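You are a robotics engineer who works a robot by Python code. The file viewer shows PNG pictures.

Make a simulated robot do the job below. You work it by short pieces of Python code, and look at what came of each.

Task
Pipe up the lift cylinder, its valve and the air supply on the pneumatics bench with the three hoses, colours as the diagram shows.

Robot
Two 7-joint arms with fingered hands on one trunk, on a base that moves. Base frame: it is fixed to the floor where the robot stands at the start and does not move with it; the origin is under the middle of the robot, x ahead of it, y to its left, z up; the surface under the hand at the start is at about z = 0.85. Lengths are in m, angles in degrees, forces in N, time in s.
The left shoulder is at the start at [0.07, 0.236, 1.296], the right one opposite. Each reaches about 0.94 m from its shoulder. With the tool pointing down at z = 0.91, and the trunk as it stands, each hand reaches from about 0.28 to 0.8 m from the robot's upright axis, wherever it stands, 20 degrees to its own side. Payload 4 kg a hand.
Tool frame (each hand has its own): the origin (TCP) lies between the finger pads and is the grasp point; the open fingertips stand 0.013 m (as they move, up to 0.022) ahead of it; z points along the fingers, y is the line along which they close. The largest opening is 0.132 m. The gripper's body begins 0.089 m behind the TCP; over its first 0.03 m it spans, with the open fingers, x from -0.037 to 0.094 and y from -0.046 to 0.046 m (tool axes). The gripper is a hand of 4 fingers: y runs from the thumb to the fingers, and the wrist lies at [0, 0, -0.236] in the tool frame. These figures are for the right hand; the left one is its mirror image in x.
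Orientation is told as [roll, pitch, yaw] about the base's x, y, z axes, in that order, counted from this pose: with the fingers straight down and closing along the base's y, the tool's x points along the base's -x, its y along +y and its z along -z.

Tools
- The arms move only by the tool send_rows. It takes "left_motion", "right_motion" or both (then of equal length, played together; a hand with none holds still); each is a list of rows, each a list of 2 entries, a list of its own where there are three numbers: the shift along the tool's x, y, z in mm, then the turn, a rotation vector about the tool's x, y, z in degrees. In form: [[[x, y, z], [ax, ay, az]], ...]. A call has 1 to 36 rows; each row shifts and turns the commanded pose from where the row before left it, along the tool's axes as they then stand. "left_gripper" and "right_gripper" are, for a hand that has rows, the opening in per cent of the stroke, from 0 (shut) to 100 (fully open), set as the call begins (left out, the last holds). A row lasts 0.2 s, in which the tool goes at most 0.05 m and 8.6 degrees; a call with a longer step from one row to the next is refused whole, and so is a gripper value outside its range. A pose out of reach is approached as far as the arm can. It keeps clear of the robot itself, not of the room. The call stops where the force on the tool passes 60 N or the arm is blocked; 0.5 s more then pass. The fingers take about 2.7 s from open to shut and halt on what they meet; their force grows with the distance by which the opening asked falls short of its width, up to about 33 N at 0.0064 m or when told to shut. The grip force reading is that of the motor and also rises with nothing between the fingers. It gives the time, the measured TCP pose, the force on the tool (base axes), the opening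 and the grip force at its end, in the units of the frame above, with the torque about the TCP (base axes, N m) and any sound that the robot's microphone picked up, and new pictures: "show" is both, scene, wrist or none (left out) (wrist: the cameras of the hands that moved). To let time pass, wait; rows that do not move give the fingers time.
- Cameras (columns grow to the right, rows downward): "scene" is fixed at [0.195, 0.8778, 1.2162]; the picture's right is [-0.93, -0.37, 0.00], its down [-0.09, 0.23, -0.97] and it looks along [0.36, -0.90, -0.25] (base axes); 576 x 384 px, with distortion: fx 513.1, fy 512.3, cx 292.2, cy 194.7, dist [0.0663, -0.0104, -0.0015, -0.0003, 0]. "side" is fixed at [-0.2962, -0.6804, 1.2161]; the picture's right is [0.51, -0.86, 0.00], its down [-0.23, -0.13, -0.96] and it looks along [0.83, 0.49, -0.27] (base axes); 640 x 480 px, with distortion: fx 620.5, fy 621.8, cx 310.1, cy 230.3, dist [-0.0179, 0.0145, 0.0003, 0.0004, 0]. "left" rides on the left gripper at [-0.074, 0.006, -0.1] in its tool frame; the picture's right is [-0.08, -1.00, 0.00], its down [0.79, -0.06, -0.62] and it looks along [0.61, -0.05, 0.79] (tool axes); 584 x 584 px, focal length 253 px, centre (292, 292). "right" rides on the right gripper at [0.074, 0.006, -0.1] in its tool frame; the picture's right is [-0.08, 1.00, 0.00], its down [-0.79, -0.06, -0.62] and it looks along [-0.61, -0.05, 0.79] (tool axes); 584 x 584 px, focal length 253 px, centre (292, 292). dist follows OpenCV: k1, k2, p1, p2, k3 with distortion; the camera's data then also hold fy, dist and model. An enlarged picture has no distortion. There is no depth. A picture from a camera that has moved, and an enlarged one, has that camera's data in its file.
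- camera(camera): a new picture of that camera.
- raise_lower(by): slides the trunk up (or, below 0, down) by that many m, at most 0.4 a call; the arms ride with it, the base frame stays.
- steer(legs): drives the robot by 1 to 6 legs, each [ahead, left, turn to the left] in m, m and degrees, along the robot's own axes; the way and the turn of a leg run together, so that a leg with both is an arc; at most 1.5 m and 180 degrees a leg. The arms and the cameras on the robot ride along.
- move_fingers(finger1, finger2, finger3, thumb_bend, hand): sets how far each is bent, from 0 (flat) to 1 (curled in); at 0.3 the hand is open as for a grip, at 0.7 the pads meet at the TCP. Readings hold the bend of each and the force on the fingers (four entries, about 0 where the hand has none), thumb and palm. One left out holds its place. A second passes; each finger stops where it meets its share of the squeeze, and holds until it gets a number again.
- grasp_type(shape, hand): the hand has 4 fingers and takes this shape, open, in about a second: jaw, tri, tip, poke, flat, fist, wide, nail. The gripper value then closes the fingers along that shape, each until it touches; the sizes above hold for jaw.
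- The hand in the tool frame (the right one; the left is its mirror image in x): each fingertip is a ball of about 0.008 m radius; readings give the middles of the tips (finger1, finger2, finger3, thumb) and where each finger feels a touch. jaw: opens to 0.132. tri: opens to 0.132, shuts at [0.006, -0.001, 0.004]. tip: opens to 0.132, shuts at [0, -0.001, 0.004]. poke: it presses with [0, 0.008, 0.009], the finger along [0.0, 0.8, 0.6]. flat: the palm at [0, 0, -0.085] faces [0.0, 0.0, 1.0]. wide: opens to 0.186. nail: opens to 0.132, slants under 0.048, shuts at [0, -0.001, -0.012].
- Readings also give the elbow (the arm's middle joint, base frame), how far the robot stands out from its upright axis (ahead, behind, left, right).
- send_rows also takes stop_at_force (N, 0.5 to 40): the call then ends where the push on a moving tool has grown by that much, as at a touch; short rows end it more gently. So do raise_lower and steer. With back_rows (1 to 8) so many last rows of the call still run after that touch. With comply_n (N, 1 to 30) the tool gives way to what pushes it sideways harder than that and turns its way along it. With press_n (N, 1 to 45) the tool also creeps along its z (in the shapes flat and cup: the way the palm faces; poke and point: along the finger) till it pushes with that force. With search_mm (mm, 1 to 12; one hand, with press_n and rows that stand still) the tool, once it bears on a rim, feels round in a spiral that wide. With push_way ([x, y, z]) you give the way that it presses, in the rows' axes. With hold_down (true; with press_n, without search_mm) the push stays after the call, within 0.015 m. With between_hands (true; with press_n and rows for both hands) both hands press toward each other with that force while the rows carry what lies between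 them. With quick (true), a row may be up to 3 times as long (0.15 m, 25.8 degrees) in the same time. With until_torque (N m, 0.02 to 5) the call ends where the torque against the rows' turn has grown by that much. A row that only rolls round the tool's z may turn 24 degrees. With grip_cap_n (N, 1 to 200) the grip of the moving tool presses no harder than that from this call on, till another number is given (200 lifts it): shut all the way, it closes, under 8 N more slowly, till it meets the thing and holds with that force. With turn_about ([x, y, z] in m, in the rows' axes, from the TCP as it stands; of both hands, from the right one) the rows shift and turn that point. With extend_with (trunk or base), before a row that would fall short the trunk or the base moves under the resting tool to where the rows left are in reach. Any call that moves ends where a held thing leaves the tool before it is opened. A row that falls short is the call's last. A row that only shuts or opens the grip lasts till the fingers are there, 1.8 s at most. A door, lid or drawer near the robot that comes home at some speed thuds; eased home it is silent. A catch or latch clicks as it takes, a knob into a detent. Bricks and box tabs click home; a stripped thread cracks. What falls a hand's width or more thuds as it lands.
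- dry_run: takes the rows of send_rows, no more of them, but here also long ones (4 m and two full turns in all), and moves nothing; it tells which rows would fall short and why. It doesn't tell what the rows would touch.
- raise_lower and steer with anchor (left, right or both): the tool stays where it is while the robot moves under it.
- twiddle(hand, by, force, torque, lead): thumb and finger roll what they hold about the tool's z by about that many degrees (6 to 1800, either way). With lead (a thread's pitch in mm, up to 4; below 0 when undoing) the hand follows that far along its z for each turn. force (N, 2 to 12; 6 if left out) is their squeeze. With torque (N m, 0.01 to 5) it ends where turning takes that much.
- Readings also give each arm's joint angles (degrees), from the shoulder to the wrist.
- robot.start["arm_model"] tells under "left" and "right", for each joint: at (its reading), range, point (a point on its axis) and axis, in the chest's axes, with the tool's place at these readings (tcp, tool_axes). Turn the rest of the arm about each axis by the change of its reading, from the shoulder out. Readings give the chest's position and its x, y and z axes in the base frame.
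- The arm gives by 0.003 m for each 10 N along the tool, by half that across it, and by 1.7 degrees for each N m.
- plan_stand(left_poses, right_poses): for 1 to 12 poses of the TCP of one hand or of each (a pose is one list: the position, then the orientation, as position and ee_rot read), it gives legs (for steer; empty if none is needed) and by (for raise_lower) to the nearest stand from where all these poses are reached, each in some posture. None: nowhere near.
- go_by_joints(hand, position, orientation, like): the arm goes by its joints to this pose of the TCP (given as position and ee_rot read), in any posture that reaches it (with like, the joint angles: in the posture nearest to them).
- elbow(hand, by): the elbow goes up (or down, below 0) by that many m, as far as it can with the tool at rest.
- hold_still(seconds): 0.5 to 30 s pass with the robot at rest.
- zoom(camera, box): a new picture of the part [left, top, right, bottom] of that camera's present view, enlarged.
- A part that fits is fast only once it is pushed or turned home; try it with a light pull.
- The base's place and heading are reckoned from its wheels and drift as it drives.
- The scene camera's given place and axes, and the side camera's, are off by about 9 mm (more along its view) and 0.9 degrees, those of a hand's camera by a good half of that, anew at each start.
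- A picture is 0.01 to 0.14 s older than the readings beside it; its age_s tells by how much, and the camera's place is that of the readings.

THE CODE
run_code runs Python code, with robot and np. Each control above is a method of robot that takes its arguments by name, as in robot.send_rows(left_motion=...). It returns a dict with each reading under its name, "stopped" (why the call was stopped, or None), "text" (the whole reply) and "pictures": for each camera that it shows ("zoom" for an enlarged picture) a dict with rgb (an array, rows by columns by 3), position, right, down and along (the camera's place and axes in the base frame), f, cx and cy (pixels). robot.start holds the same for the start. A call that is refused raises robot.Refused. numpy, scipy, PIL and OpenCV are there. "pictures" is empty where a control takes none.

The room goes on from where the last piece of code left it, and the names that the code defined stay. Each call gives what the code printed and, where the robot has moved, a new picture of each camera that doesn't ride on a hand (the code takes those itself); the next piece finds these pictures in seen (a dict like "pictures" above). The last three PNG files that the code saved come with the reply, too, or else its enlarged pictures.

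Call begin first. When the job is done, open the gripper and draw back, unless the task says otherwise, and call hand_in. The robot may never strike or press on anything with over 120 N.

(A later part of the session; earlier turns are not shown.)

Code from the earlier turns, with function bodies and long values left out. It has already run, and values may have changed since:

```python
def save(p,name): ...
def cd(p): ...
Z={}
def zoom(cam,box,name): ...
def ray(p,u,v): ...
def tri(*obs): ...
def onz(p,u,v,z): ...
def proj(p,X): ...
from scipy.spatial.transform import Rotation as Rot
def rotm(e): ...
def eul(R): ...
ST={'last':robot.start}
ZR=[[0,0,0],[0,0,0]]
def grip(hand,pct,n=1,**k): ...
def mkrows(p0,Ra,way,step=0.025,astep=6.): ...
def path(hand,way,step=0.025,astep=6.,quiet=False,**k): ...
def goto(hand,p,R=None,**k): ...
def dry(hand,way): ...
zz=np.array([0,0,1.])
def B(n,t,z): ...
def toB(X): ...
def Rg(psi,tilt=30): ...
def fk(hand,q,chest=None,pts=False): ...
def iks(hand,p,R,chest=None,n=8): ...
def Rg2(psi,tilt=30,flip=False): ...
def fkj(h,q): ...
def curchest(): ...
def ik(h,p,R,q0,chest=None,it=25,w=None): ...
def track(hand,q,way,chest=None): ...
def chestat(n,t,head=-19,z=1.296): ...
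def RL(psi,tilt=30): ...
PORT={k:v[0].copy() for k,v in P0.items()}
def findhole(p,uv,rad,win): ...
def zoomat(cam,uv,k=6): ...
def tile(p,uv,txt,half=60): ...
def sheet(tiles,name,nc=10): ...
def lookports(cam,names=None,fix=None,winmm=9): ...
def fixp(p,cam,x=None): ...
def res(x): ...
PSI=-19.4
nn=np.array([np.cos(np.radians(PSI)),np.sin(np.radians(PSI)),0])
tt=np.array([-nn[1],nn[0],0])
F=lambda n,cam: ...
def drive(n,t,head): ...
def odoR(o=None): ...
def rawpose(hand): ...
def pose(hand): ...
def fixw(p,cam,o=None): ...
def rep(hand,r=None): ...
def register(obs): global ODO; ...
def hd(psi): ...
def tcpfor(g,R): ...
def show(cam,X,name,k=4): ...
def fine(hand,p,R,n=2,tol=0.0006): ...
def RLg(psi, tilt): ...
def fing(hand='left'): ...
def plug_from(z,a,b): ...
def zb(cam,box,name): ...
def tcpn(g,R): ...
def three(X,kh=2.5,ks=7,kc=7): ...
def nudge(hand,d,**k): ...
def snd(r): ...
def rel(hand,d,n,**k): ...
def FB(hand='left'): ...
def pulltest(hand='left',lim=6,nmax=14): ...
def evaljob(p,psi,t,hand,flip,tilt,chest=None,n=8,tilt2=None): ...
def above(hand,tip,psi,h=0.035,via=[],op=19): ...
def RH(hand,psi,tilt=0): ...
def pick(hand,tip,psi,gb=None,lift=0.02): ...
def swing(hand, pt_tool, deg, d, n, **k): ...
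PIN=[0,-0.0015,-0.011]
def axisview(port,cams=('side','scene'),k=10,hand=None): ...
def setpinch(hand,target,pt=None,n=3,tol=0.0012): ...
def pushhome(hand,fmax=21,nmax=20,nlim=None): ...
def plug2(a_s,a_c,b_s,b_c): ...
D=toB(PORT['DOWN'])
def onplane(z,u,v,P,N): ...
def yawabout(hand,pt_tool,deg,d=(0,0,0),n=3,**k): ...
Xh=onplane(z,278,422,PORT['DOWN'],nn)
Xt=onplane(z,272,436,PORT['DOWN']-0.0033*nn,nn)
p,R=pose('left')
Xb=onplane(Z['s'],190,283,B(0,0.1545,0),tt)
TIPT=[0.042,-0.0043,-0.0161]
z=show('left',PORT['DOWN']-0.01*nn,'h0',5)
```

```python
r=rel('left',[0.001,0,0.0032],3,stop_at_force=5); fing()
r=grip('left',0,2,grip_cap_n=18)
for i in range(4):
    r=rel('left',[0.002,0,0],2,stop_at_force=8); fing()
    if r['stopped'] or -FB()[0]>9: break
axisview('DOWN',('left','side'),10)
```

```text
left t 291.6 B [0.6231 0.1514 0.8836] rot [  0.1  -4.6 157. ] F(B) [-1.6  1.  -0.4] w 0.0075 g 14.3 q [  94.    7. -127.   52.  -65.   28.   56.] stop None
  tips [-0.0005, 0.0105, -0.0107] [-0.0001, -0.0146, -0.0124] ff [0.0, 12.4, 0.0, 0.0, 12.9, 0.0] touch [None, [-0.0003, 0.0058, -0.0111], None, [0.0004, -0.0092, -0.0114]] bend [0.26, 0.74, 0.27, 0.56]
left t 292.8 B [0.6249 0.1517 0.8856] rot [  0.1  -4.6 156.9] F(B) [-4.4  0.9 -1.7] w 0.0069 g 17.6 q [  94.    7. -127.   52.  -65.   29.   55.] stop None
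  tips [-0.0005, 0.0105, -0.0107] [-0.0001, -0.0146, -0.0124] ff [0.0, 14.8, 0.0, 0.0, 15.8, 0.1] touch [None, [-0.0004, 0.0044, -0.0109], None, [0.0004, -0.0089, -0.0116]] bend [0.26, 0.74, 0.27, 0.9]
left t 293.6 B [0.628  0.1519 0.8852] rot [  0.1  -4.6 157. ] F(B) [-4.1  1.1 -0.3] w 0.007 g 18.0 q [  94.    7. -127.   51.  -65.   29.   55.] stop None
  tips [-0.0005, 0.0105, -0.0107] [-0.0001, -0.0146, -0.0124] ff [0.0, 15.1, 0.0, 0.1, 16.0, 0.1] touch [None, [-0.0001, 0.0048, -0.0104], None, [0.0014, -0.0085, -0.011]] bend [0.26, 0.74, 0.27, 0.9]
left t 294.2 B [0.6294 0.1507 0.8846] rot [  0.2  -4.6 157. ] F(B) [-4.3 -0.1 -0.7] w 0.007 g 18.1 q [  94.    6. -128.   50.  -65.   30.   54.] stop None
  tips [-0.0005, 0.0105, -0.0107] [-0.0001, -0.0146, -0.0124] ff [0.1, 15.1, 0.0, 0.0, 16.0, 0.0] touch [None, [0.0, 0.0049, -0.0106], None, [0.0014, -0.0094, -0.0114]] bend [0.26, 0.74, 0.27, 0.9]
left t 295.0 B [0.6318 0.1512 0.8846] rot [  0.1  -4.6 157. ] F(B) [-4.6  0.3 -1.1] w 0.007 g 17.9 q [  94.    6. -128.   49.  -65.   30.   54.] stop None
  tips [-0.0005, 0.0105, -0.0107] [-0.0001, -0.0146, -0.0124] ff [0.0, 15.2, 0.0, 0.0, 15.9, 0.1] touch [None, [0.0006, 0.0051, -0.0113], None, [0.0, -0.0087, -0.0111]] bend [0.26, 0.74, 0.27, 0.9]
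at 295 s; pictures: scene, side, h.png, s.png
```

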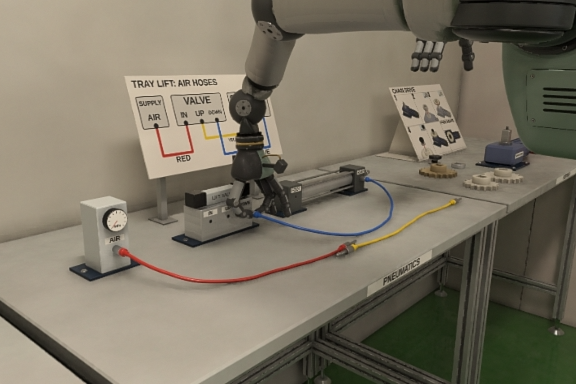

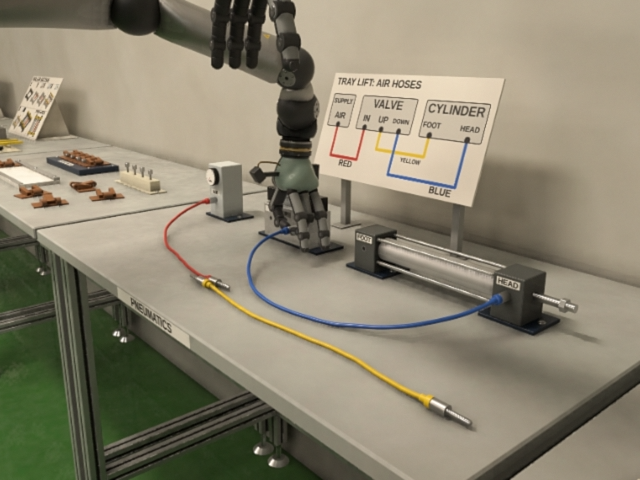

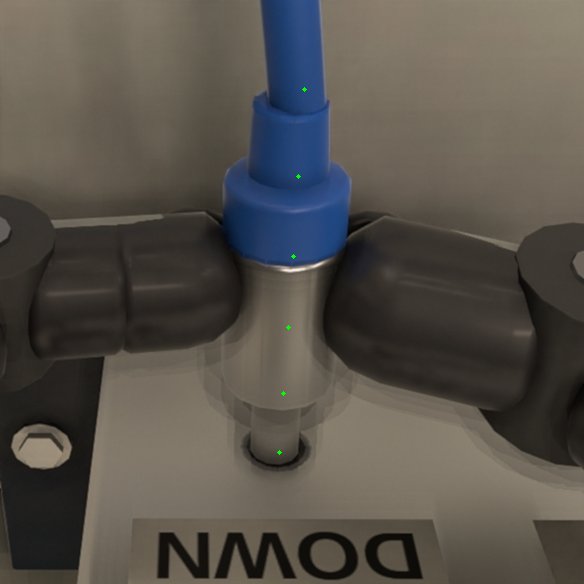

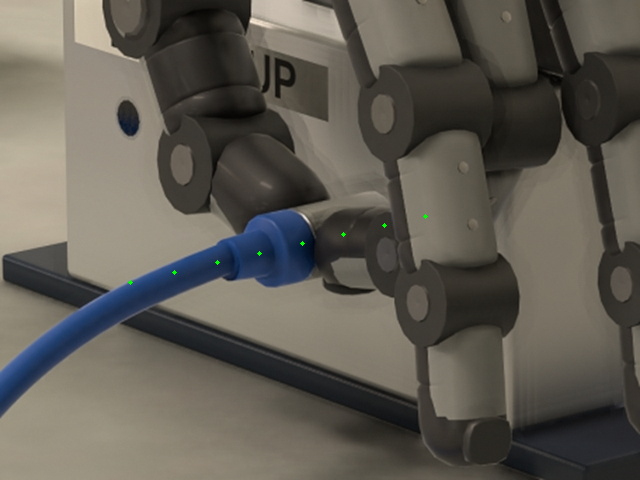

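```python
r=rel('left',[-0.0015,0,0],1)
r=grip('left',19,2); r=grip('left',19,3); rep('left')
r=rel('left',[-0.01,0,0.0],2); r=rel('left',[-0.02,0,0.05],5)
r=goto('left',B(0.57,D[1],0.96),RL(PSI,32))
ST['last']=robot.grasp_type(shape='tip',hand='left')
r=grip('left',19,2); r=grip('left',19,4); fing(); print(ST['last']['left_fingertips'])
PT=np.array([0,-0.001,0.0045])
R=RL(PSI,32)
r=path('left',[(B(0.618,D[1],0.925)-R@PT,R),(B(0.626,D[1],0.902)-R@PT,R)],step=0.008,stop_at_force=4)
setpinch('left',[0.628,D[1]-0.001,0.8945],PT)
axisview('DOWN',('left','side','scene'),8)
```

```text
left t 295.4 B [0.6318 0.1511 0.8845] rot [  0.1  -4.5 156.9] F(B) [-3.1  1.2  0.3] w 0.007 g 17.5 q [  94.    6. -128.   49.  -65.   30.   54.] stop None
left t 298.1 B [0.6324 0.1514 0.8839] rot [  0.1  -4.6 156.9] F(B) [-0.6  0.2  0.5] w 0.026 g 0.1 q [  94.    6. -128.   48.  -65.   30.   54.] stop None
left t 298.8 B [0.6203 0.152  0.8855] rot [  0.1  -4.5 156.9] F(B) [ 0.1 -0.3 -0.5] w 0.026 g 0.0 q [  94.    8. -126.   54.  -65.   27.   56.] stop None
left t 300.4 B [0.6019 0.1514 0.9359] rot [  0.1  -4.6 156.9] F(B) [ 0.1 -0.5  0.2] w 0.026 g 0.0 q [ 100.   13. -121.   65.  -70.   25.   60.] stop None
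left t 302.6 B [0.5697 0.156  0.9599] rot [ -0.1  32.1 160.7] F(B) [-0.   0.6  0.1] w 0.026 g 0.0 q [ 106.   24. -120.  110.  -66.  -26.   95.] stop None
  tips [0.0, 0.0202, 0.0046] [0.0001, -0.0222, 0.0039] ff [0.1, 0.0, 0.1, 0.1, 0.0, 0.0] touch None bend [0.02, 0.63, 0.04, 0.62]
[[-0.023, 0.1018, -0.0117], [0.0, 0.0202, 0.0046], [0.0236, 0.0985, -0.0086], [0.0001, -0.0222, 0.0039]]
left t 311.7 B [0.6226 0.1542 0.9069] rot [ -0.1  32.1 160.7] F(B) [-0.6  0.1 -0.3] w 0.0243 g 0.1 q [  98.   22. -123.   96.  -56.  -27.   83.] stop None
left t 313.3 B [0.6234 0.1552 0.8965] rot [ -0.3  32.  160.6] F(B) [-0.3  0.2 -0.2] w 0.0243 g 0.0 q [  97.   22. -124.   95.  -54.  -28.   82.] stop None
left t 314.1 B [0.627  0.1536 0.8982] rot [ -0.1  32.1 160.6] F(B) [-0.9 -0.3  0.6] w 0.0243 g 0.1 q [  97.   21. -124.   94.  -54.  -28.   82.] stop None
left t 314.6 B [0.625  0.1535 0.9009] rot [ -0.1  32.1 160.6] F(B) [ 0.7 -0.5  0.1] w 0.0243 g 0.1 q [  97.   21. -124.   94.  -54.  -28.   82.] stop None
pinch [0.6274 0.1545 0.8971]
at 315 s; pictures: scene, side, h.png, s.png, c.png
```

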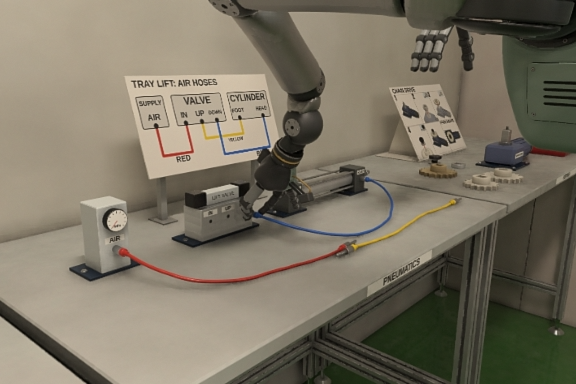

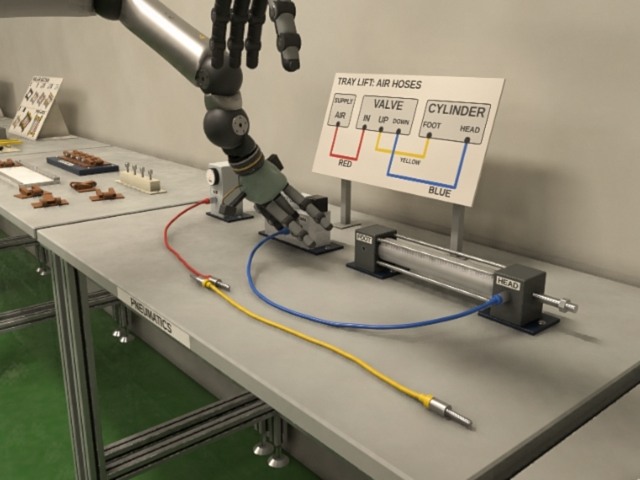

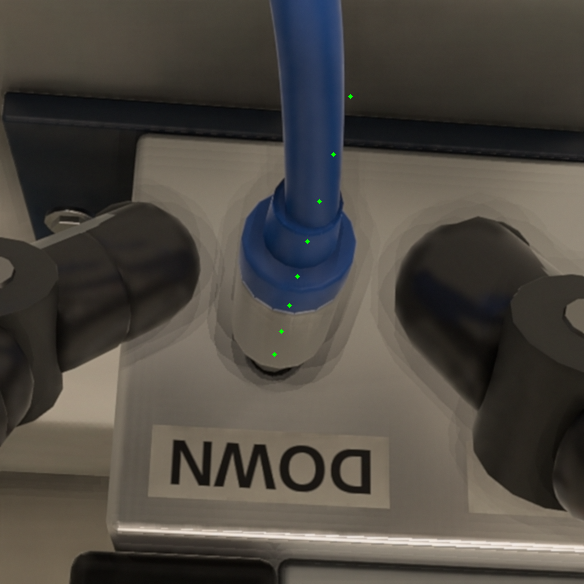

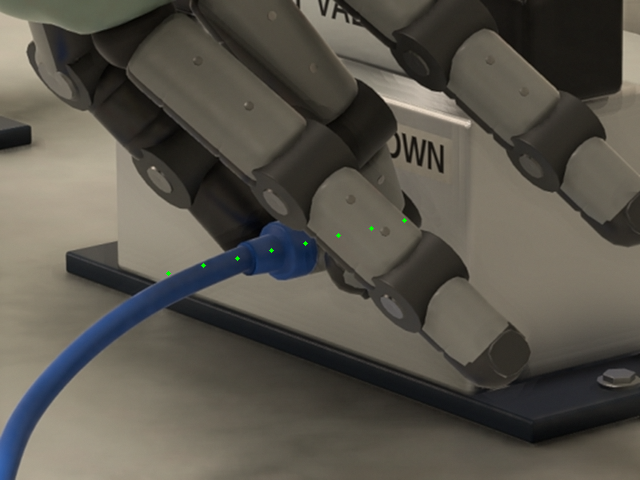

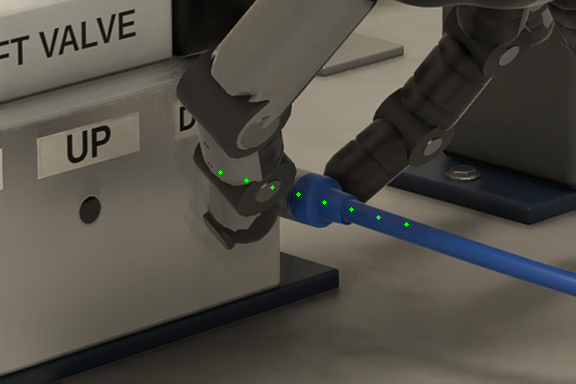

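```python
r=rel('left',[0,0,-0.002],2)
r=grip('left',0,2,grip_cap_n=8); r=grip('left',0,3); rep('left'); fing()
r=grip('left',0,4,grip_cap_n=22); rep('left'); fing(); print(r['left_fingertips'])
r=robot.move_fingers(finger1=0.0,finger3=0.0,hand='left'); ST['last']=r; rep('left'); fing(); print(r['left_fingertips'],r['left_shape'])
r=robot.hold_still(seconds=1); ST['last']=r; rep('left'); fing(); print(r['left_fingertips'])
axisview('DOWN',('left','side'),8)
```

```text
left t 315.1 B [0.6271 0.1543 0.8995] rot [ -0.1  32.1 160.6] F(B) [-0.4 -0.1 -0.3] w 0.0243 g 0.1 q [  97.   21. -124.   94.  -54.  -28.   82.] stop None
left t 317.6 B [0.6272 0.154  0.8996] rot [ -0.1  32.1 160.6] F(B) [ 0.9 -1.3 -0.2] w 0.0087 g 7.8 q [  97.   21. -124.   94.  -54.  -28.   82.] stop None
  tips [0.0004, 0.0117, 0.0059] [-0.0007, -0.0139, 0.0029] ff [0.0, 8.1, 0.0, 0.0, 7.0, 0.1] touch [None, [0.0, 0.0069, 0.0058], None, [-0.0012, -0.0077, 0.0042]] bend [0.2, 0.67, 0.27, 0.67]
left t 318.5 B [0.6275 0.1539 0.8994] rot [ -0.1  32.1 160.5] F(B) [ 1.8 -0.7 -1.1] w 0.0089 g 22.2 q [  97.   21. -124.   94.  -54.  -28.   82.] stop None
  tips [0.0004, 0.0117, 0.0059] [0.0002, -0.0127, 0.0031] ff [0.0, 20.8, 0.0, 0.1, 19.4, 0.1] touch [None, [0.0003, 0.0065, 0.0046], None, [-0.0005, -0.0062, 0.0038]] bend [0.26, 0.68, 0.26, 0.67]
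[[-0.0227, 0.079, 0.0033], [0.0004, 0.0117, 0.0059], [0.023, 0.0777, 0.0034], [0.0002, -0.0127, 0.0031]]
left t 319.4 B [0.6275 0.1539 0.8994] rot [ -0.1  32.1 160.5] F(B) [ 2.4 -1.6  0.3] w 0.103 g 19.9 q [  97.   21. -124.   94.  -54.  -28.   82.] stop None
  tips [0.0004, 0.0117, 0.0059] [0.0002, -0.0127, 0.0031] ff [0.0, 20.8, 0.0, 0.1, 19.3, 0.2] touch [None, [-0.0011, 0.0068, 0.0055], None, [-0.0009, -0.0063, 0.0036]] bend [0.02, 0.68, 0.02, 0.67]
[[-0.0232, 0.1022, -0.0114], [0.0004, 0.0117, 0.0059], [0.023, 0.1016, -0.0133], [0.0002, -0.0127, 0.0031]] fingers
left t 320.4 B [0.6275 0.1539 0.8994] rot [ -0.1  32.1 160.5] F(B) [ 1.7 -0.5 -0.6] w 0.1038 g 20.0 q [  97.   21. -124.   94.  -54.  -28.   82.] stop None
  tips [0.0004, 0.0117, 0.0059] [0.0002, -0.0127, 0.0031] ff [0.0, 20.7, 0.0, 0.0, 19.4, 0.0] touch [None, [0.0002, 0.0069, 0.0054], None, [-0.0011, -0.006, 0.0034]] bend [0.01, 0.68, 0.01, 0.67]
[[-0.0233, 0.1026, -0.0127], [0.0004, 0.0117, 0.0059], [0.023, 0.1033, -0.013], [0.0002, -0.0127, 0.0031]]
at 320 s; pictures: scene, side, h.png, s.png
```

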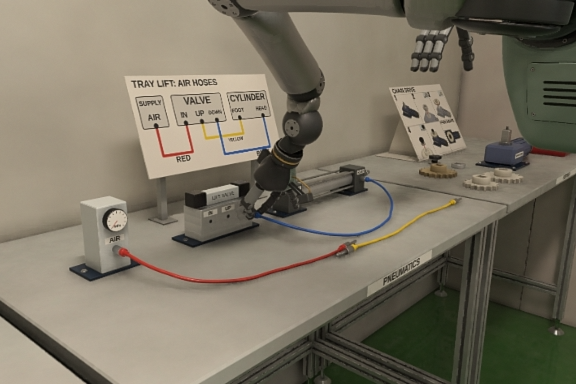

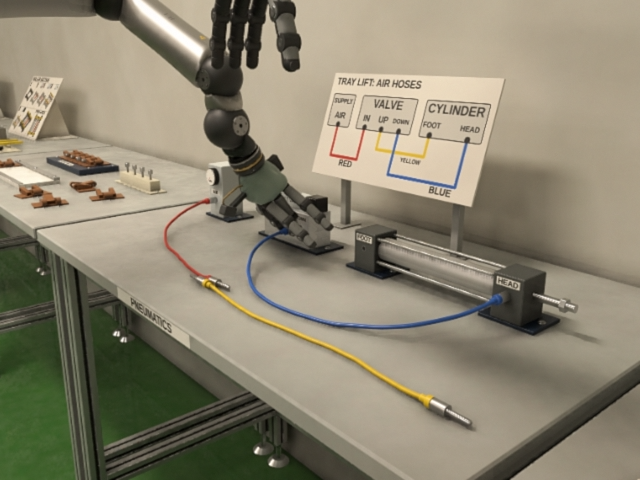

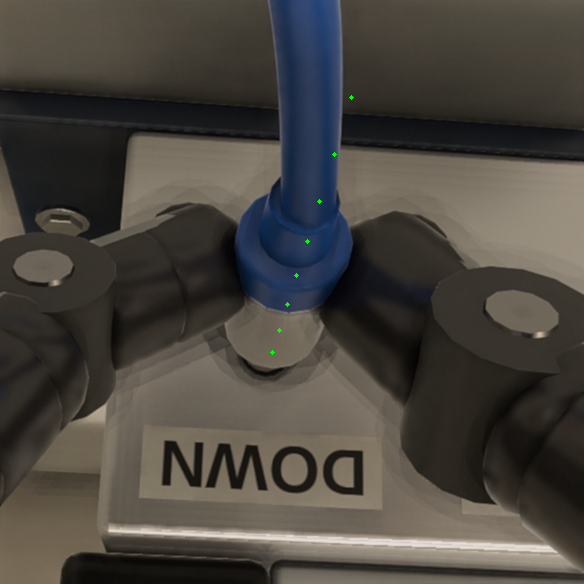

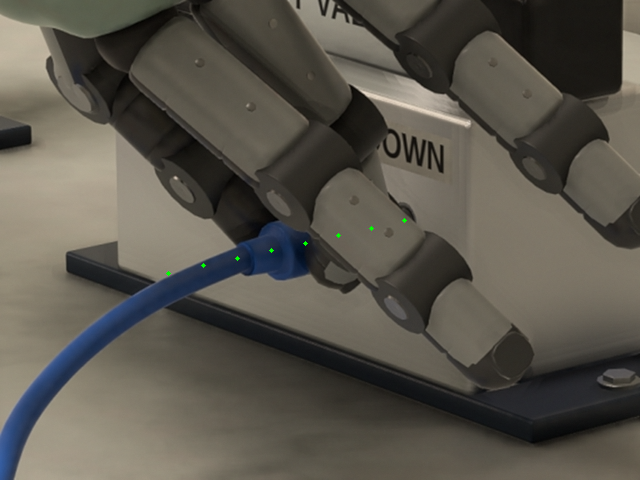

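```python
sn=pushhome('left',nmax=16)
axisview('DOWN',('left','side'),8)
```

```text
left t 321.3 B [0.6264 0.1549 0.8973] rot [ -0.1  32.1 160.5] F(B) [-1.6 -0.2  2.3] w 0.1038 g 21.1 q [  97.   21. -124.   94.  -54.  -28.   82.] stop None
  tips [0.0004, 0.0117, 0.0059] [0.0002, -0.0127, 0.0031] ff [0.0, 20.8, 0.0, 0.1, 21.2, 0.1] touch [None, [-0.0005, 0.0063, 0.0042], None, [-0.0004, -0.0068, 0.0046]] bend [0.01, 0.68, 0.01, 0.67]
left t 321.8 B [0.6265 0.1547 0.8974] rot [ -0.2  32.  160.6] F(B) [-4.6  1.3  0.2] w 0.1038 g 21.2 q [  97.   21. -124.   94.  -54.  -27.   82.] stop None
  tips [0.0004, 0.0117, 0.0059] [0.0002, -0.0127, 0.0031] ff [0.1, 20.4, 0.0, 0.0, 21.7, 0.0] touch [None, [-0.0005, 0.0069, 0.0047], None, [-0.0012, -0.007, 0.0044]] bend [0.01, 0.68, 0.01, 0.67]
left t 322.6 B [0.6287 0.1538 0.8983] rot [  0.   31.9 160.4] F(B) [-8.4  1.6  2. ] w 0.1038 g 21.6 q [  97.   21. -124.   94.  -54.  -27.   81.] stop None
  tips [0.0004, 0.0117, 0.0059] [0.0002, -0.0127, 0.0031] ff [0.1, 20.4, 0.0, 0.0, 22.7, 0.1] touch [None, [-0.0005, 0.007, 0.0045], None, [-0.0007, -0.0069, 0.0034]] bend [0.01, 0.68, 0.01, 0.67]
left t 323.4 B [0.6289 0.1534 0.8987] rot [  0.1  31.8 160.3] F(B) [-10.1   1.7   1.5] w 0.104 g 21.5 q [  97.   21. -124.   93.  -54.  -27.   81.] stop None
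  tips [0.0004, 0.0117, 0.0059] [0.0002, -0.0127, 0.0031] ff [0.0, 21.1, 0.0, 0.1, 22.7, 0.1] touch [None, [-0.0003, 0.0072, 0.0044], None, [-0.0013, -0.0066, 0.004]] bend [0.01, 0.68, 0.01, 0.67]
left t 324.2 B [0.6292 0.1536 0.8983] rot [  0.1  31.8 160.3] F(B) [-12.    0.9   2.9] w 0.104 g 22.8 q [  97.   21. -124.   93.  -53.  -27.   80.] stop None
  tips [0.0004, 0.0117, 0.0059] [0.0002, -0.0127, 0.0031] ff [0.0, 21.8, 0.1, 0.1, 23.9, 0.0] touch [None, [0.0002, 0.0067, 0.0049], None, [-0.0011, -0.0068, 0.0039]] bend [0.01, 0.68, 0.01, 0.67]
left t 324.8 B [0.6302 0.1535 0.8978] rot [  0.   31.7 160.4] F(B) [-16.1   1.7   3.3] w 0.104 g 23.2 q [  97.   21. -124.   93.  -53.  -26.   80.] stop None
  tips [0.0004, 0.0117, 0.0059] [0.0002, -0.0127, 0.0031] ff [0.0, 22.2, 0.0, 0.1, 24.1, 0.0] touch [None, [0.0003, 0.0068, 0.005], None, [-0.0008, -0.0058, 0.0039]] bend [0.01, 0.68, 0.01, 0.67]
left t 325.4 B [0.6308 0.1535 0.8978] rot [ -0.   31.6 160.4] F(B) [-18.3   2.3   3.3] w 0.1039 g 23.8 q [  97.   21. -124.   92.  -53.  -26.   80.] stop None
  tips [0.0004, 0.0117, 0.0059] [0.0002, -0.0127, 0.0031] ff [0.0, 22.1, 0.0, 0.1, 25.1, 0.0] touch [None, [-0.0006, 0.0064, 0.0056], None, [-0.0008, -0.0067, 0.0041]] bend [0.01, 0.68, 0.01, 0.67]
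left t 326.2 B [0.631  0.1521 0.8975] rot [  0.1  31.5 160.3] F(B) [-21.6   2.7   2.9] w 0.104 g 24.0 q [  96.   21. -124.   92.  -53.  -26.   80.] stop None
  tips [0.0001, 0.0108, 0.0037] [0.0002, -0.0127, 0.0031] ff [0.1, 22.8, 0.1, 0.1, 25.7, 0.1] touch [None, [-0.0005, 0.0069, 0.0046], None, [-0.0007, -0.0069, 0.0038]] bend [0.01, 0.68, 0.01, 0.67]
snapped False
at 326 s; pictures: scene, side, h.png, s.png
```

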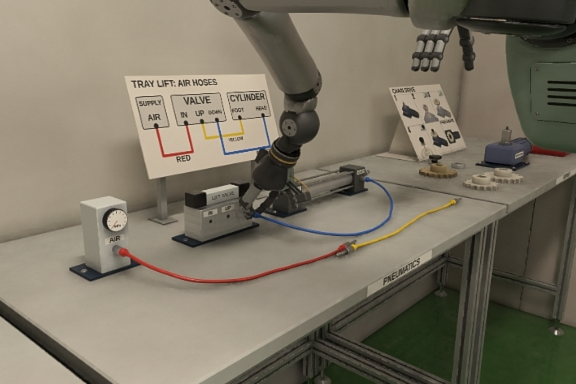

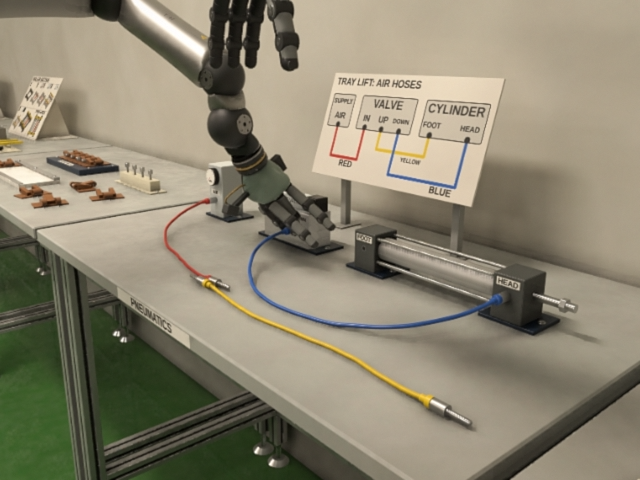

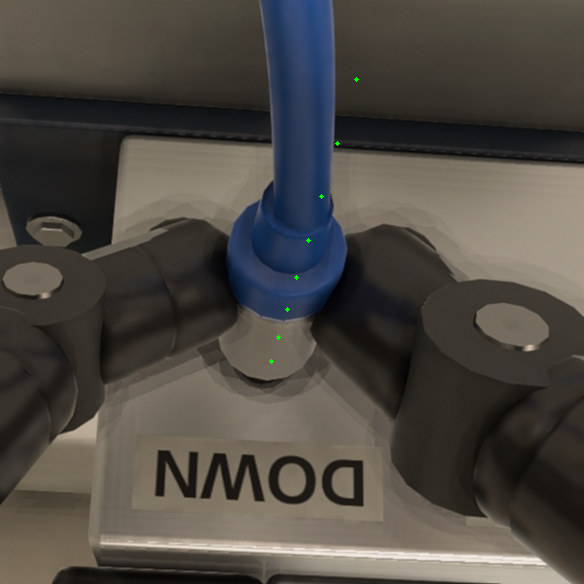

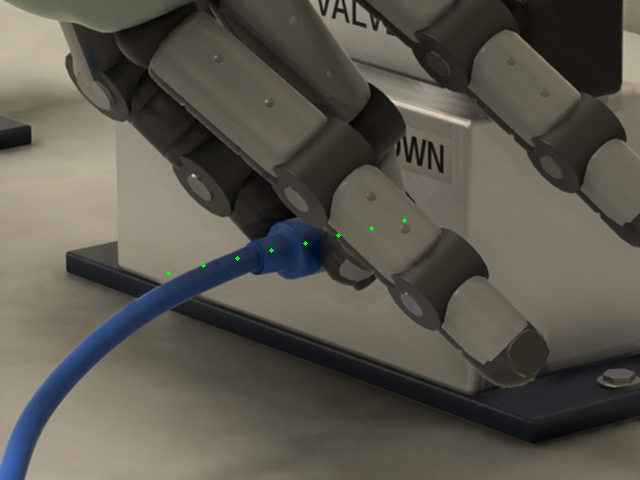

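```python
r=rel('left',[0,0.0015,0.0015],2); fing()
sn=pushhome('left',fmax=29,nmax=10)
axisview('DOWN',('left','side'),8)
```

```text
left t 326.9 B [0.6365 0.1529 0.8987] rot [  0.1  31.6 160.5] F(B) [-12.3   0.6  -0.9] w 0.104 g 22.4 q [  97.   21. -124.   92.  -53.  -26.   79.] stop None
  tips [-0.0002, 0.0111, 0.005] [0.0002, -0.0127, 0.0031] ff [0.0, 22.3, 0.0, 0.0, 22.6, 0.0] touch [None, [-0.0004, 0.0071, 0.0046], None, [-0.0011, -0.0061, 0.0039]] bend [0.01, 0.68, 0.01, 0.67]
left t 327.6 B [0.6374 0.1541 0.8995] rot [  0.1  31.6 160.4] F(B) [-12.   -0.4  -0.8] w 0.1039 g 22.5 q [  97.   21. -124.   92.  -53.  -26.   79.] stop None
  tips [-0.0002, 0.0111, 0.005] [0.0002, -0.0127, 0.0031] ff [0.0, 22.4, 0.0, 0.0, 22.0, 0.1] touch [None, [0.0003, 0.0064, 0.0053], None, [-0.0012, -0.0071, 0.0043]] bend [0.01, 0.68, 0.01, 0.67]
left t 328.3 B [0.6396 0.1524 0.9   ] rot [ -0.   31.6 160.4] F(B) [-13.6   1.   -1.2] w 0.104 g 22.2 q [  97.   21. -123.   91.  -53.  -26.   79.] stop None
  tips [-0.0002, 0.0111, 0.005] [0.0002, -0.0127, 0.0031] ff [0.0, 21.8, 0.0, 0.1, 22.5, 0.1] touch [None, [-0.0001, 0.0076, 0.0057], None, [-0.0013, -0.0065, 0.0039]] bend [0.01, 0.68, 0.01, 0.67]
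left t 328.9 B [0.6425 0.1524 0.8998] rot [  0.1  31.6 160.4] F(B) [-15.1  -0.2  -1.1] w 0.1039 g 22.6 q [  96.   21. -123.   91.  -53.  -25.   78.] stop None
  >> heard: snap
  tips [-0.0002, 0.0111, 0.005] [0.0002, -0.0127, 0.0031] ff [0.1, 22.5, 0.0, 0.1, 22.3, 0.1] touch [None, [-0.0001, 0.0077, 0.005], None, [-0.0012, -0.007, 0.0035]] bend [0.01, 0.68, 0.01, 0.67]
left t 329.5 B [0.6427 0.1524 0.8997] rot [ -0.   31.6 160.4] F(B) [-17.7  -1.3  -1. ] w 0.1039 g 22.8 q [  96.   21. -123.   90.  -52.  -25.   78.] stop None
  tips [0.0, 0.0106, 0.0038] [0.0002, -0.0127, 0.0031] ff [0.0, 22.7, 0.1, 0.0, 22.7, 0.0] touch [None, [-0.0001, 0.0068, 0.0054], None, [-0.0015, -0.0067, 0.0035]] bend [0.01, 0.68, 0.01, 0.67]
snapped True
at 330 s; pictures: scene, side, h.png, s.png
```

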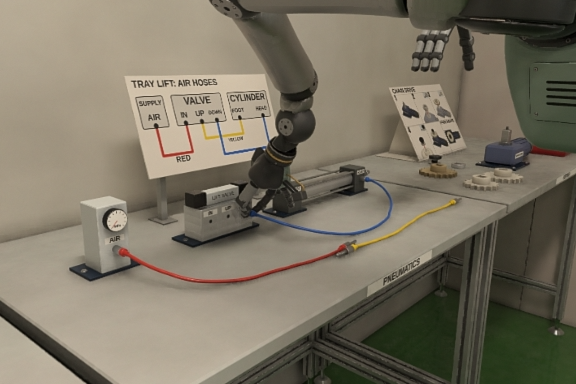

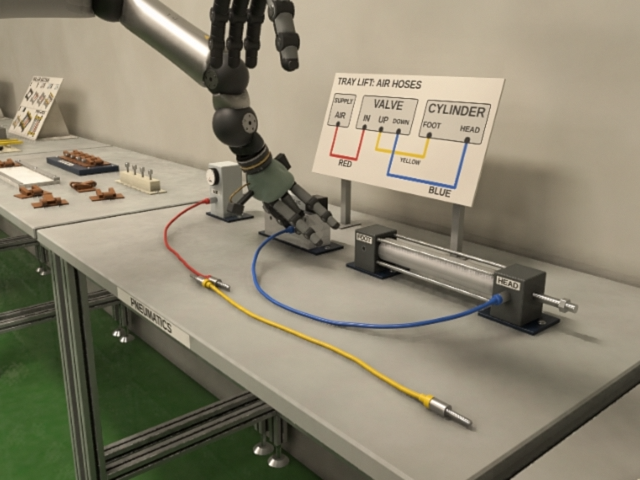

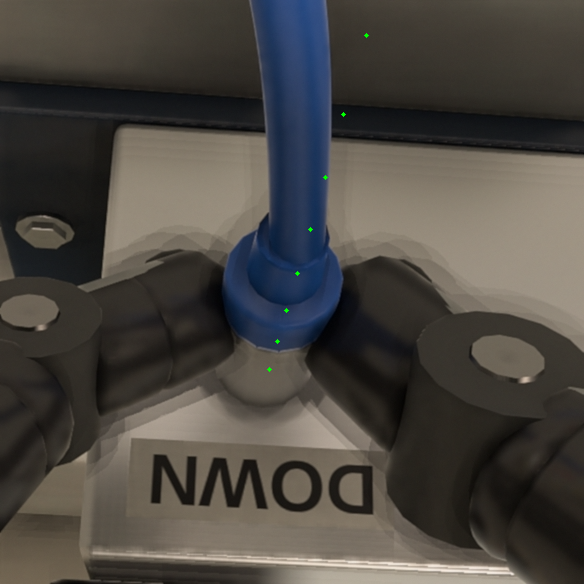

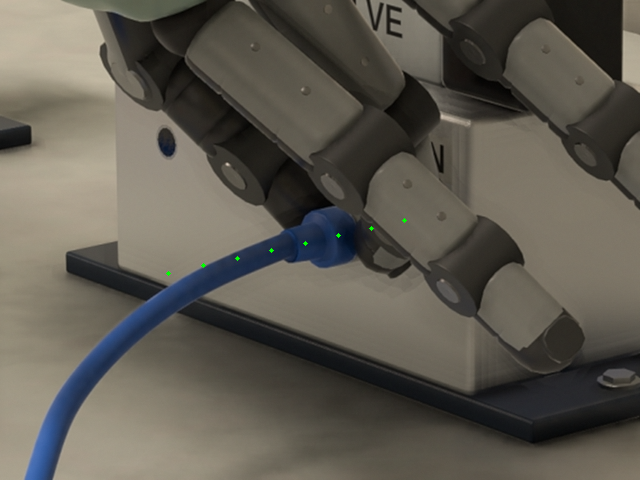

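```python
pulltest()
r=rel('left',[0.0015,0,0],1)
r=robot.move_fingers(finger2=0.6,thumb_bend=0.6,hand='left'); ST['last']=r; rep('left'); fing()
r=rel('left',[-0.01,0,0.01],3,stop_at_force=5)
r=rel('left',[-0.03,0,0.06],6,stop_at_force=5)
r=path('left',[(B(0.5,0.13,1.0),RL(-60,5))])
ST['last']=robot.grasp_type(shape='nail',hand='left')
r=path('left',[(B(0.44,0.11,0.93),RL(-105,0))])
z=show('scene',PORT['DOWN']-0.015*nn,'c0',7)
c=robot.camera(camera='left')['pictures']['left']; Z['h']=fixw(c,'left'); save(c,'h.png')
z=zb('side',[170,250,260,317],'s')
```

```text
left t 330.0 B [0.6425 0.1524 0.8998] rot [  0.1  31.6 160.5] F(B) [-12.8   0.4  -0.1] w 0.104 g 22.0 q [  96.   21. -123.   91.  -53.  -26.   78.] stop None
left t 330.5 B [0.6421 0.1523 0.9   ] rot [  0.2  31.7 160.4] F(B) [-6.8 -0.5 -1.4] w 0.104 g 21.9 q [  96.   21. -123.   91.  -53.  -26.   79.] stop None
left t 330.8 B [0.6408 0.1527 0.8985] rot [  0.2  31.8 160.5] F(B) [-3.5 -0.7 -0.9] w 0.104 g 21.8 q [  96.   21. -123.   91.  -53.  -26.   79.] stop None
left t 331.1 B [0.6408 0.1527 0.8985] rot [  0.3  31.8 160.5] F(B) [-3.6  0.  -1.6] w 0.104 g 21.9 q [  96.   21. -123.   91.  -53.  -26.   79.] stop None
left t 331.6 B [0.6406 0.1529 0.8988] rot [  0.1  32.  160.6] F(B) [-0.5 -1.7 -3.2] w 0.1039 g 20.3 q [  97.   22. -123.   92.  -53.  -26.   79.] stop None
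left t 331.9 B [0.6405 0.1545 0.8993] rot [  0.1  32.1 160.7] F(B) [ 2.6 -1.1 -4. ] w 0.1039 g 19.8 q [  96.   22. -123.   92.  -53.  -27.   79.] stop None
left t 332.3 B [0.6403 0.1545 0.8993] rot [  0.1  32.1 160.7] F(B) [ 3.  -1.4 -3.3] w 0.104 g 20.0 q [  96.   22. -123.   92.  -53.  -27.   79.] stop None
left t 332.7 B [0.6401 0.1546 0.8993] rot [  0.1  32.2 160.8] F(B) [ 5.5 -3.6 -3.7] w 0.1039 g 19.9 q [  97.   22. -123.   92.  -53.  -27.   79.] stop None
left t 333.0 B [0.64   0.1547 0.8993] rot [  0.3  32.5 160.7] F(B) [ 6.1 -2.5 -2.7] w 0.1039 g 19.8 q [  96.   22. -123.   92.  -53.  -27.   80.] stop None
left t 333.3 B [0.6401 0.1546 0.8992] rot [  0.2  32.5 160.7] F(B) [ 5.5 -0.5 -2.2] w 0.1039 g 20.2 q [  96.   22. -123.   92.  -53.  -27.   80.] stop None
left t 334.5 B [0.637  0.1537 0.9004] rot [  0.2  32.2 160.7] F(B) [0.5 0.2 0.2] w 0.1169 g 0.0 q [  96.   22. -123.   92.  -53.  -27.   80.] stop None
  tips [-0.0007, 0.0251, 0.0048] [-0.0006, -0.0258, 0.002] ff [0.0, 0.0, 0.1, 0.1, 0.0, 0.0] touch None bend [0.01, 0.6, 0.01, 0.6]
left t 335.5 B [0.6281 0.1537 0.9101] rot [  0.2  32.2 160.7] F(B) [0.2 0.1 0.6] w 0.1169 g 0.0 q [  98.   22. -123.   95.  -55.  -27.   82.] stop None
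left t 338.7 B [0.5984 0.1538 0.9692] rot [  0.2  32.2 160.7] F(B) [ 0.2 -0.2  0.4] w 0.1169 g 0.0 q [ 105.   24. -120.  105.  -63.  -25.   90.] stop None
left t 341.1 B [0.4998 0.1309 1.0015] rot [  0.1   5.1 120.3] F(B) [-0.2  0.8 -0.3] w 0.1169 g 0.0 q [ 111.   24. -116.  104.  -65.   10.   49.] stop None
left t 344.1 B [0.4386 0.1097 0.932 ] rot [ 0.  -0.3 75. ] F(B) [-0.1  0.8  0.3] w 0.1299 g 0.0 q [ 108.   15. -123.  107.  -59.    8.   14.] stop None
at 344 s; pictures: scene, side, c0.png, h.png, s.png
```

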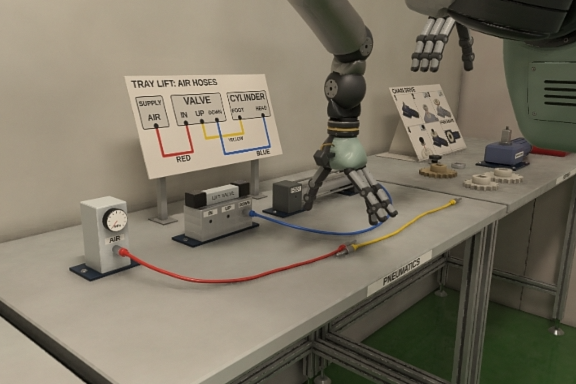

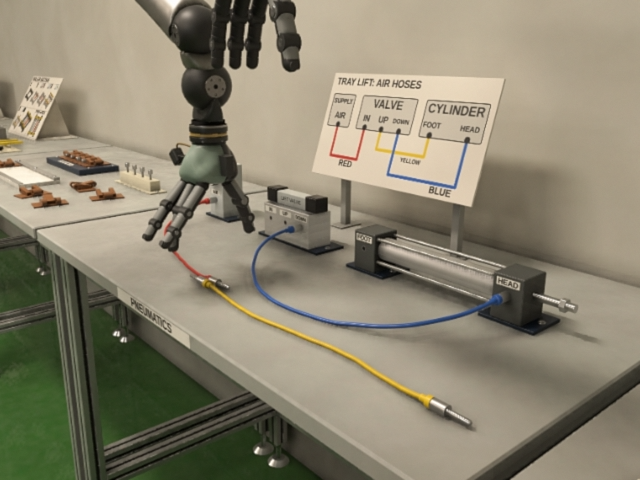

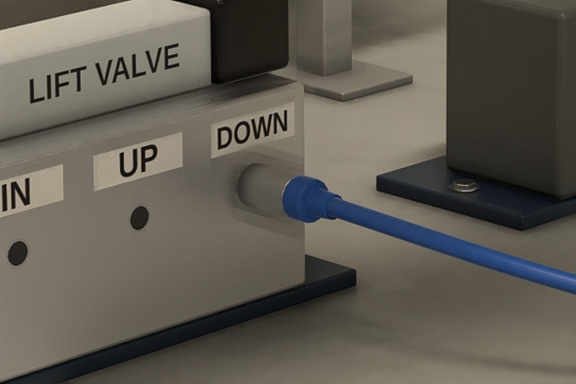

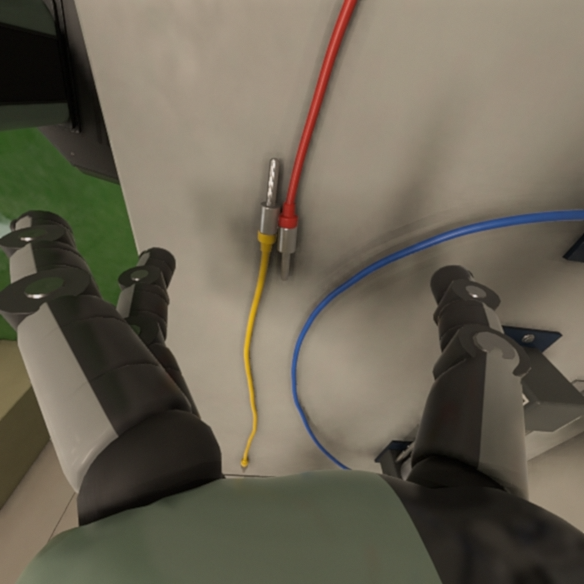

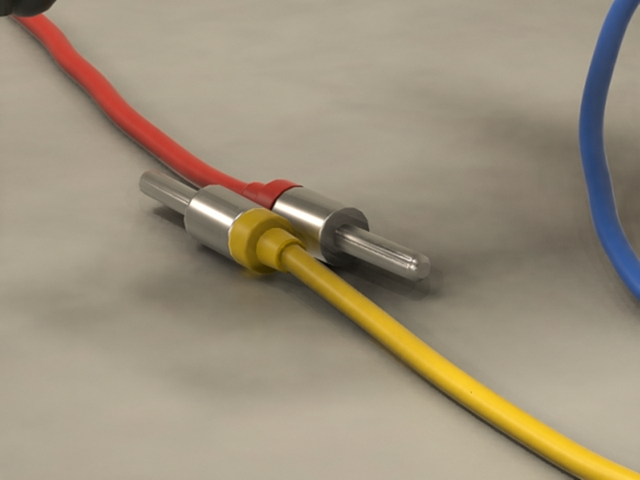

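```python
z=Z['h']
for uv in [(291,203),(298,175),(306,146),(314,115),(322,85),(332,50),(348,5)]: print(toB(onz(z,*uv,0.853)))
print('yel tip',toB(onz(z,274,160,0.857)),'blue',[toB(onz(z,*uv,0.856)) for uv in [(295,370),(320,303),(370,268)]])
a=onz(z,306,146,0.853); b=onz(z,322,85,0.853); psi=np.degrees(np.arctan2(*(a-b)[[1,0]])); g=onz(z,314,115,0.853); print(psi,toB(g))
R=RL(psi,0)
r=grip('left',13,2); r=grip('left',13,4)
r=goto('left',tcpn(g,R)+[0,0,0.03],R); fing()
z=show('left',g,'h',2.5); print(proj(z,g))
```

```text
[0.4305 0.1193 0.853 ]
[0.4325 0.1383 0.853 ]
[0.4347 0.1557 0.853 ]
[0.4364 0.1719 0.853 ]
[0.4381 0.1859 0.853 ]
[0.4401 0.2003 0.853 ]
[0.4439 0.2167 0.853 ]
yel tip [0.4159 0.1457 0.857 ] blue [array([ 0.4634, -0.0734,  0.856 ]), array([0.4702, 0.033 , 0.856 ]), array([0.5031, 0.0765, 0.856 ])]
-115.82667665786663 [0.4364 0.1719 0.853 ]
left t 349.6 B [0.4338 0.1733 0.868 ] rot [ 0.1  0.1 64.3] F(B) [-0.4  0.2 -1. ] w 0.0175 g 0.1 q [ 100.   24. -127.  110.  -56.   -1.   -4.] stop None
  tips [-0.0005, 0.017, -0.0111] [-0.0006, -0.0189, -0.0115] ff [0.0, 0.0, 0.0, 0.0, 0.0, 0.0] touch None bend [0.02, 0.71, 0.01, 0.54]
[292.5566 291.457 ]
at 350 s; pictures: scene, side, h.png
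```

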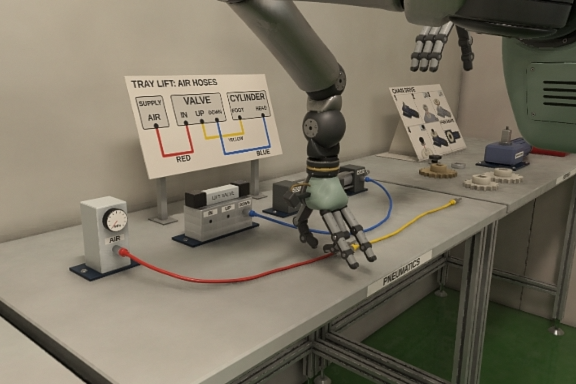

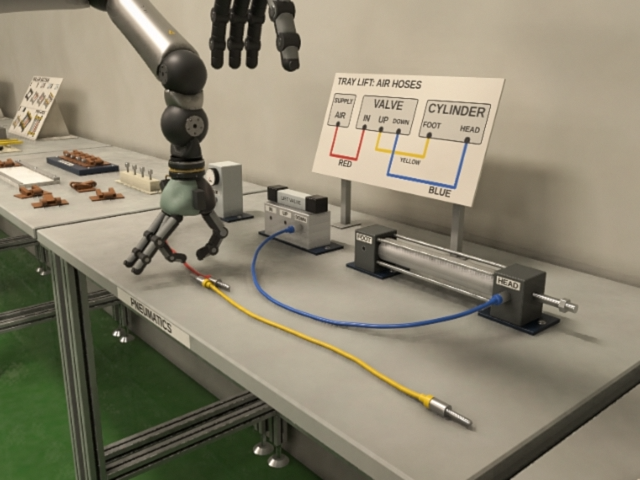

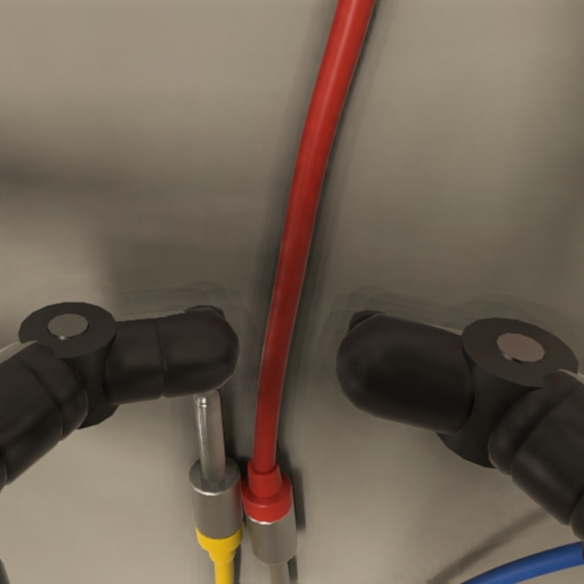

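```python
g=onz(Z['h'],287.5,291,0.853); R=RL(psi,0)
fine('left',tcpn(g,R)+[0,0,0.015],R)
r=goto('left',tcpn(g,R)+[0,0,-0.001],R,step=0.002,stop_at_force=3); fing()
r=robot.send_rows(left_motion=[ZR]*5,press_n=3); ST['last']=r; rep('left'); fing()
r=robot.send_rows(left_motion=[ZR]*9,left_gripper=0,press_n=3,grip_cap_n=5); ST['last']=r; rep('left'); fing()
r=grip('left',0,3); fing()
r=rel('left',[0,0,0.008],2); fing()
r=robot.move_fingers(finger1=0.0,finger3=0.0,hand='left'); ST['last']=r; rep('left'); fing()
p,R=pose('left')
z=show('left',p+R@PIN,'h',2.5); z=show('side',p+R@PIN,'s',7)
```

```text
STOPPED stopped in row 7 (left hand): the force on the tool changed by as much as was asked; the commanded pose now lies on the row's line, as far along as the tool got
left t 352.5 B [0.4348 0.1703 0.8457] rot [-0.1 -0.1 64.2] F(B) [-0.5  0.7  0.5] w 0.018 g 0.0 q [  97.   23. -126.  107.  -56.   -3.   -5.] stop stopped in row 7 (left hand): the force on the tool changed by as much as was asked; the commanded pose now lies on the row's line, as far along as the tool got
  tips [-0.0005, 0.017, -0.0111] [-0.0002, -0.0183, -0.0129] ff [0.4, 0.0, 0.1, 0.0, 0.3, 0.1] touch [[-0.0226, 0.1014, -0.0027], None, None, None] bend [0.02, 0.71, 0.01, 0.54]
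left t 354.0 B [0.4345 0.17   0.8455] rot [-0.2 -0.1 64.2] F(B) [-1.6 -0.2  2.7] w 0.0175 g 0.0 q [  97.   23. -126.  107.  -56.   -3.   -5.] stop None
  tips [-0.0002, 0.0163, -0.0106] [-0.0002, -0.0183, -0.0129] ff [0.1, 1.9, 0.0, 0.0, 0.9, 0.0] touch [None, [-0.0001, 0.0154, -0.0031], None, [-0.0003, -0.0182, -0.0027]] bend [0.01, 0.71, 0.01, 0.54]
left t 356.3 B [0.4334 0.1707 0.8484] rot [ 0.5 -0.2 64.3] F(B) [-2.3  1.   4.9] w 0.0 g 5.2 q [  97.   23. -126.  107.  -56.   -2.   -5.] stop None
  tips [0.0001, 0.0073, -0.0097] [0.0003, -0.0115, -0.0118] ff [2.7, 0.0, 2.0, 0.0, 0.1, 0.1] touch [[-0.0228, 0.0949, -0.0001], None, [0.0238, 0.0959, 0.0001], None] bend [0.08, 0.75, 0.07, 0.88]
  tips [0.0001, 0.0073, -0.0097] [0.0003, -0.0115, -0.0118] ff [2.7, 0.0, 2.5, 0.0, 0.0, 0.0] touch [[-0.0219, 0.0952, -0.0002], None, [0.0226, 0.0968, 0.0009], None] bend [0.09, 0.75, 0.07, 0.88]
left t 357.9 B [0.4359 0.1691 0.8557] rot [-0.1 -0.1 64.3] F(B) [-0.2  1.3  0.4] w 0.0 g 5.0 q [  98.   23. -126.  108.  -57.   -2.   -5.] stop None
  tips [0.0001, 0.0073, -0.0097] [0.0003, -0.0115, -0.0118] ff [0.8, 0.1, 0.0, 0.1, 0.0, 0.0] touch [[-0.0231, 0.0878, 0.0057], None, None, None] bend [0.17, 0.75, 0.12, 0.88]
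left t 359.2 B [0.4364 0.169  0.8557] rot [-0.2 -0.1 64.3] F(B) [ 0.3 -0.8 -0.2] w 0.0981 g 0.1 q [  98.   24. -126.  108.  -57.   -2.   -5.] stop None
  tips [0.0001, 0.0073, -0.0097] [0.0003, -0.0115, -0.0118] ff [0.0, 0.0, 0.1, 0.0, 0.0, 0.0] touch None bend [0.05, 0.75, 0.11, 0.88]
at 359 s; pictures: scene, side, h.png, s.png
```

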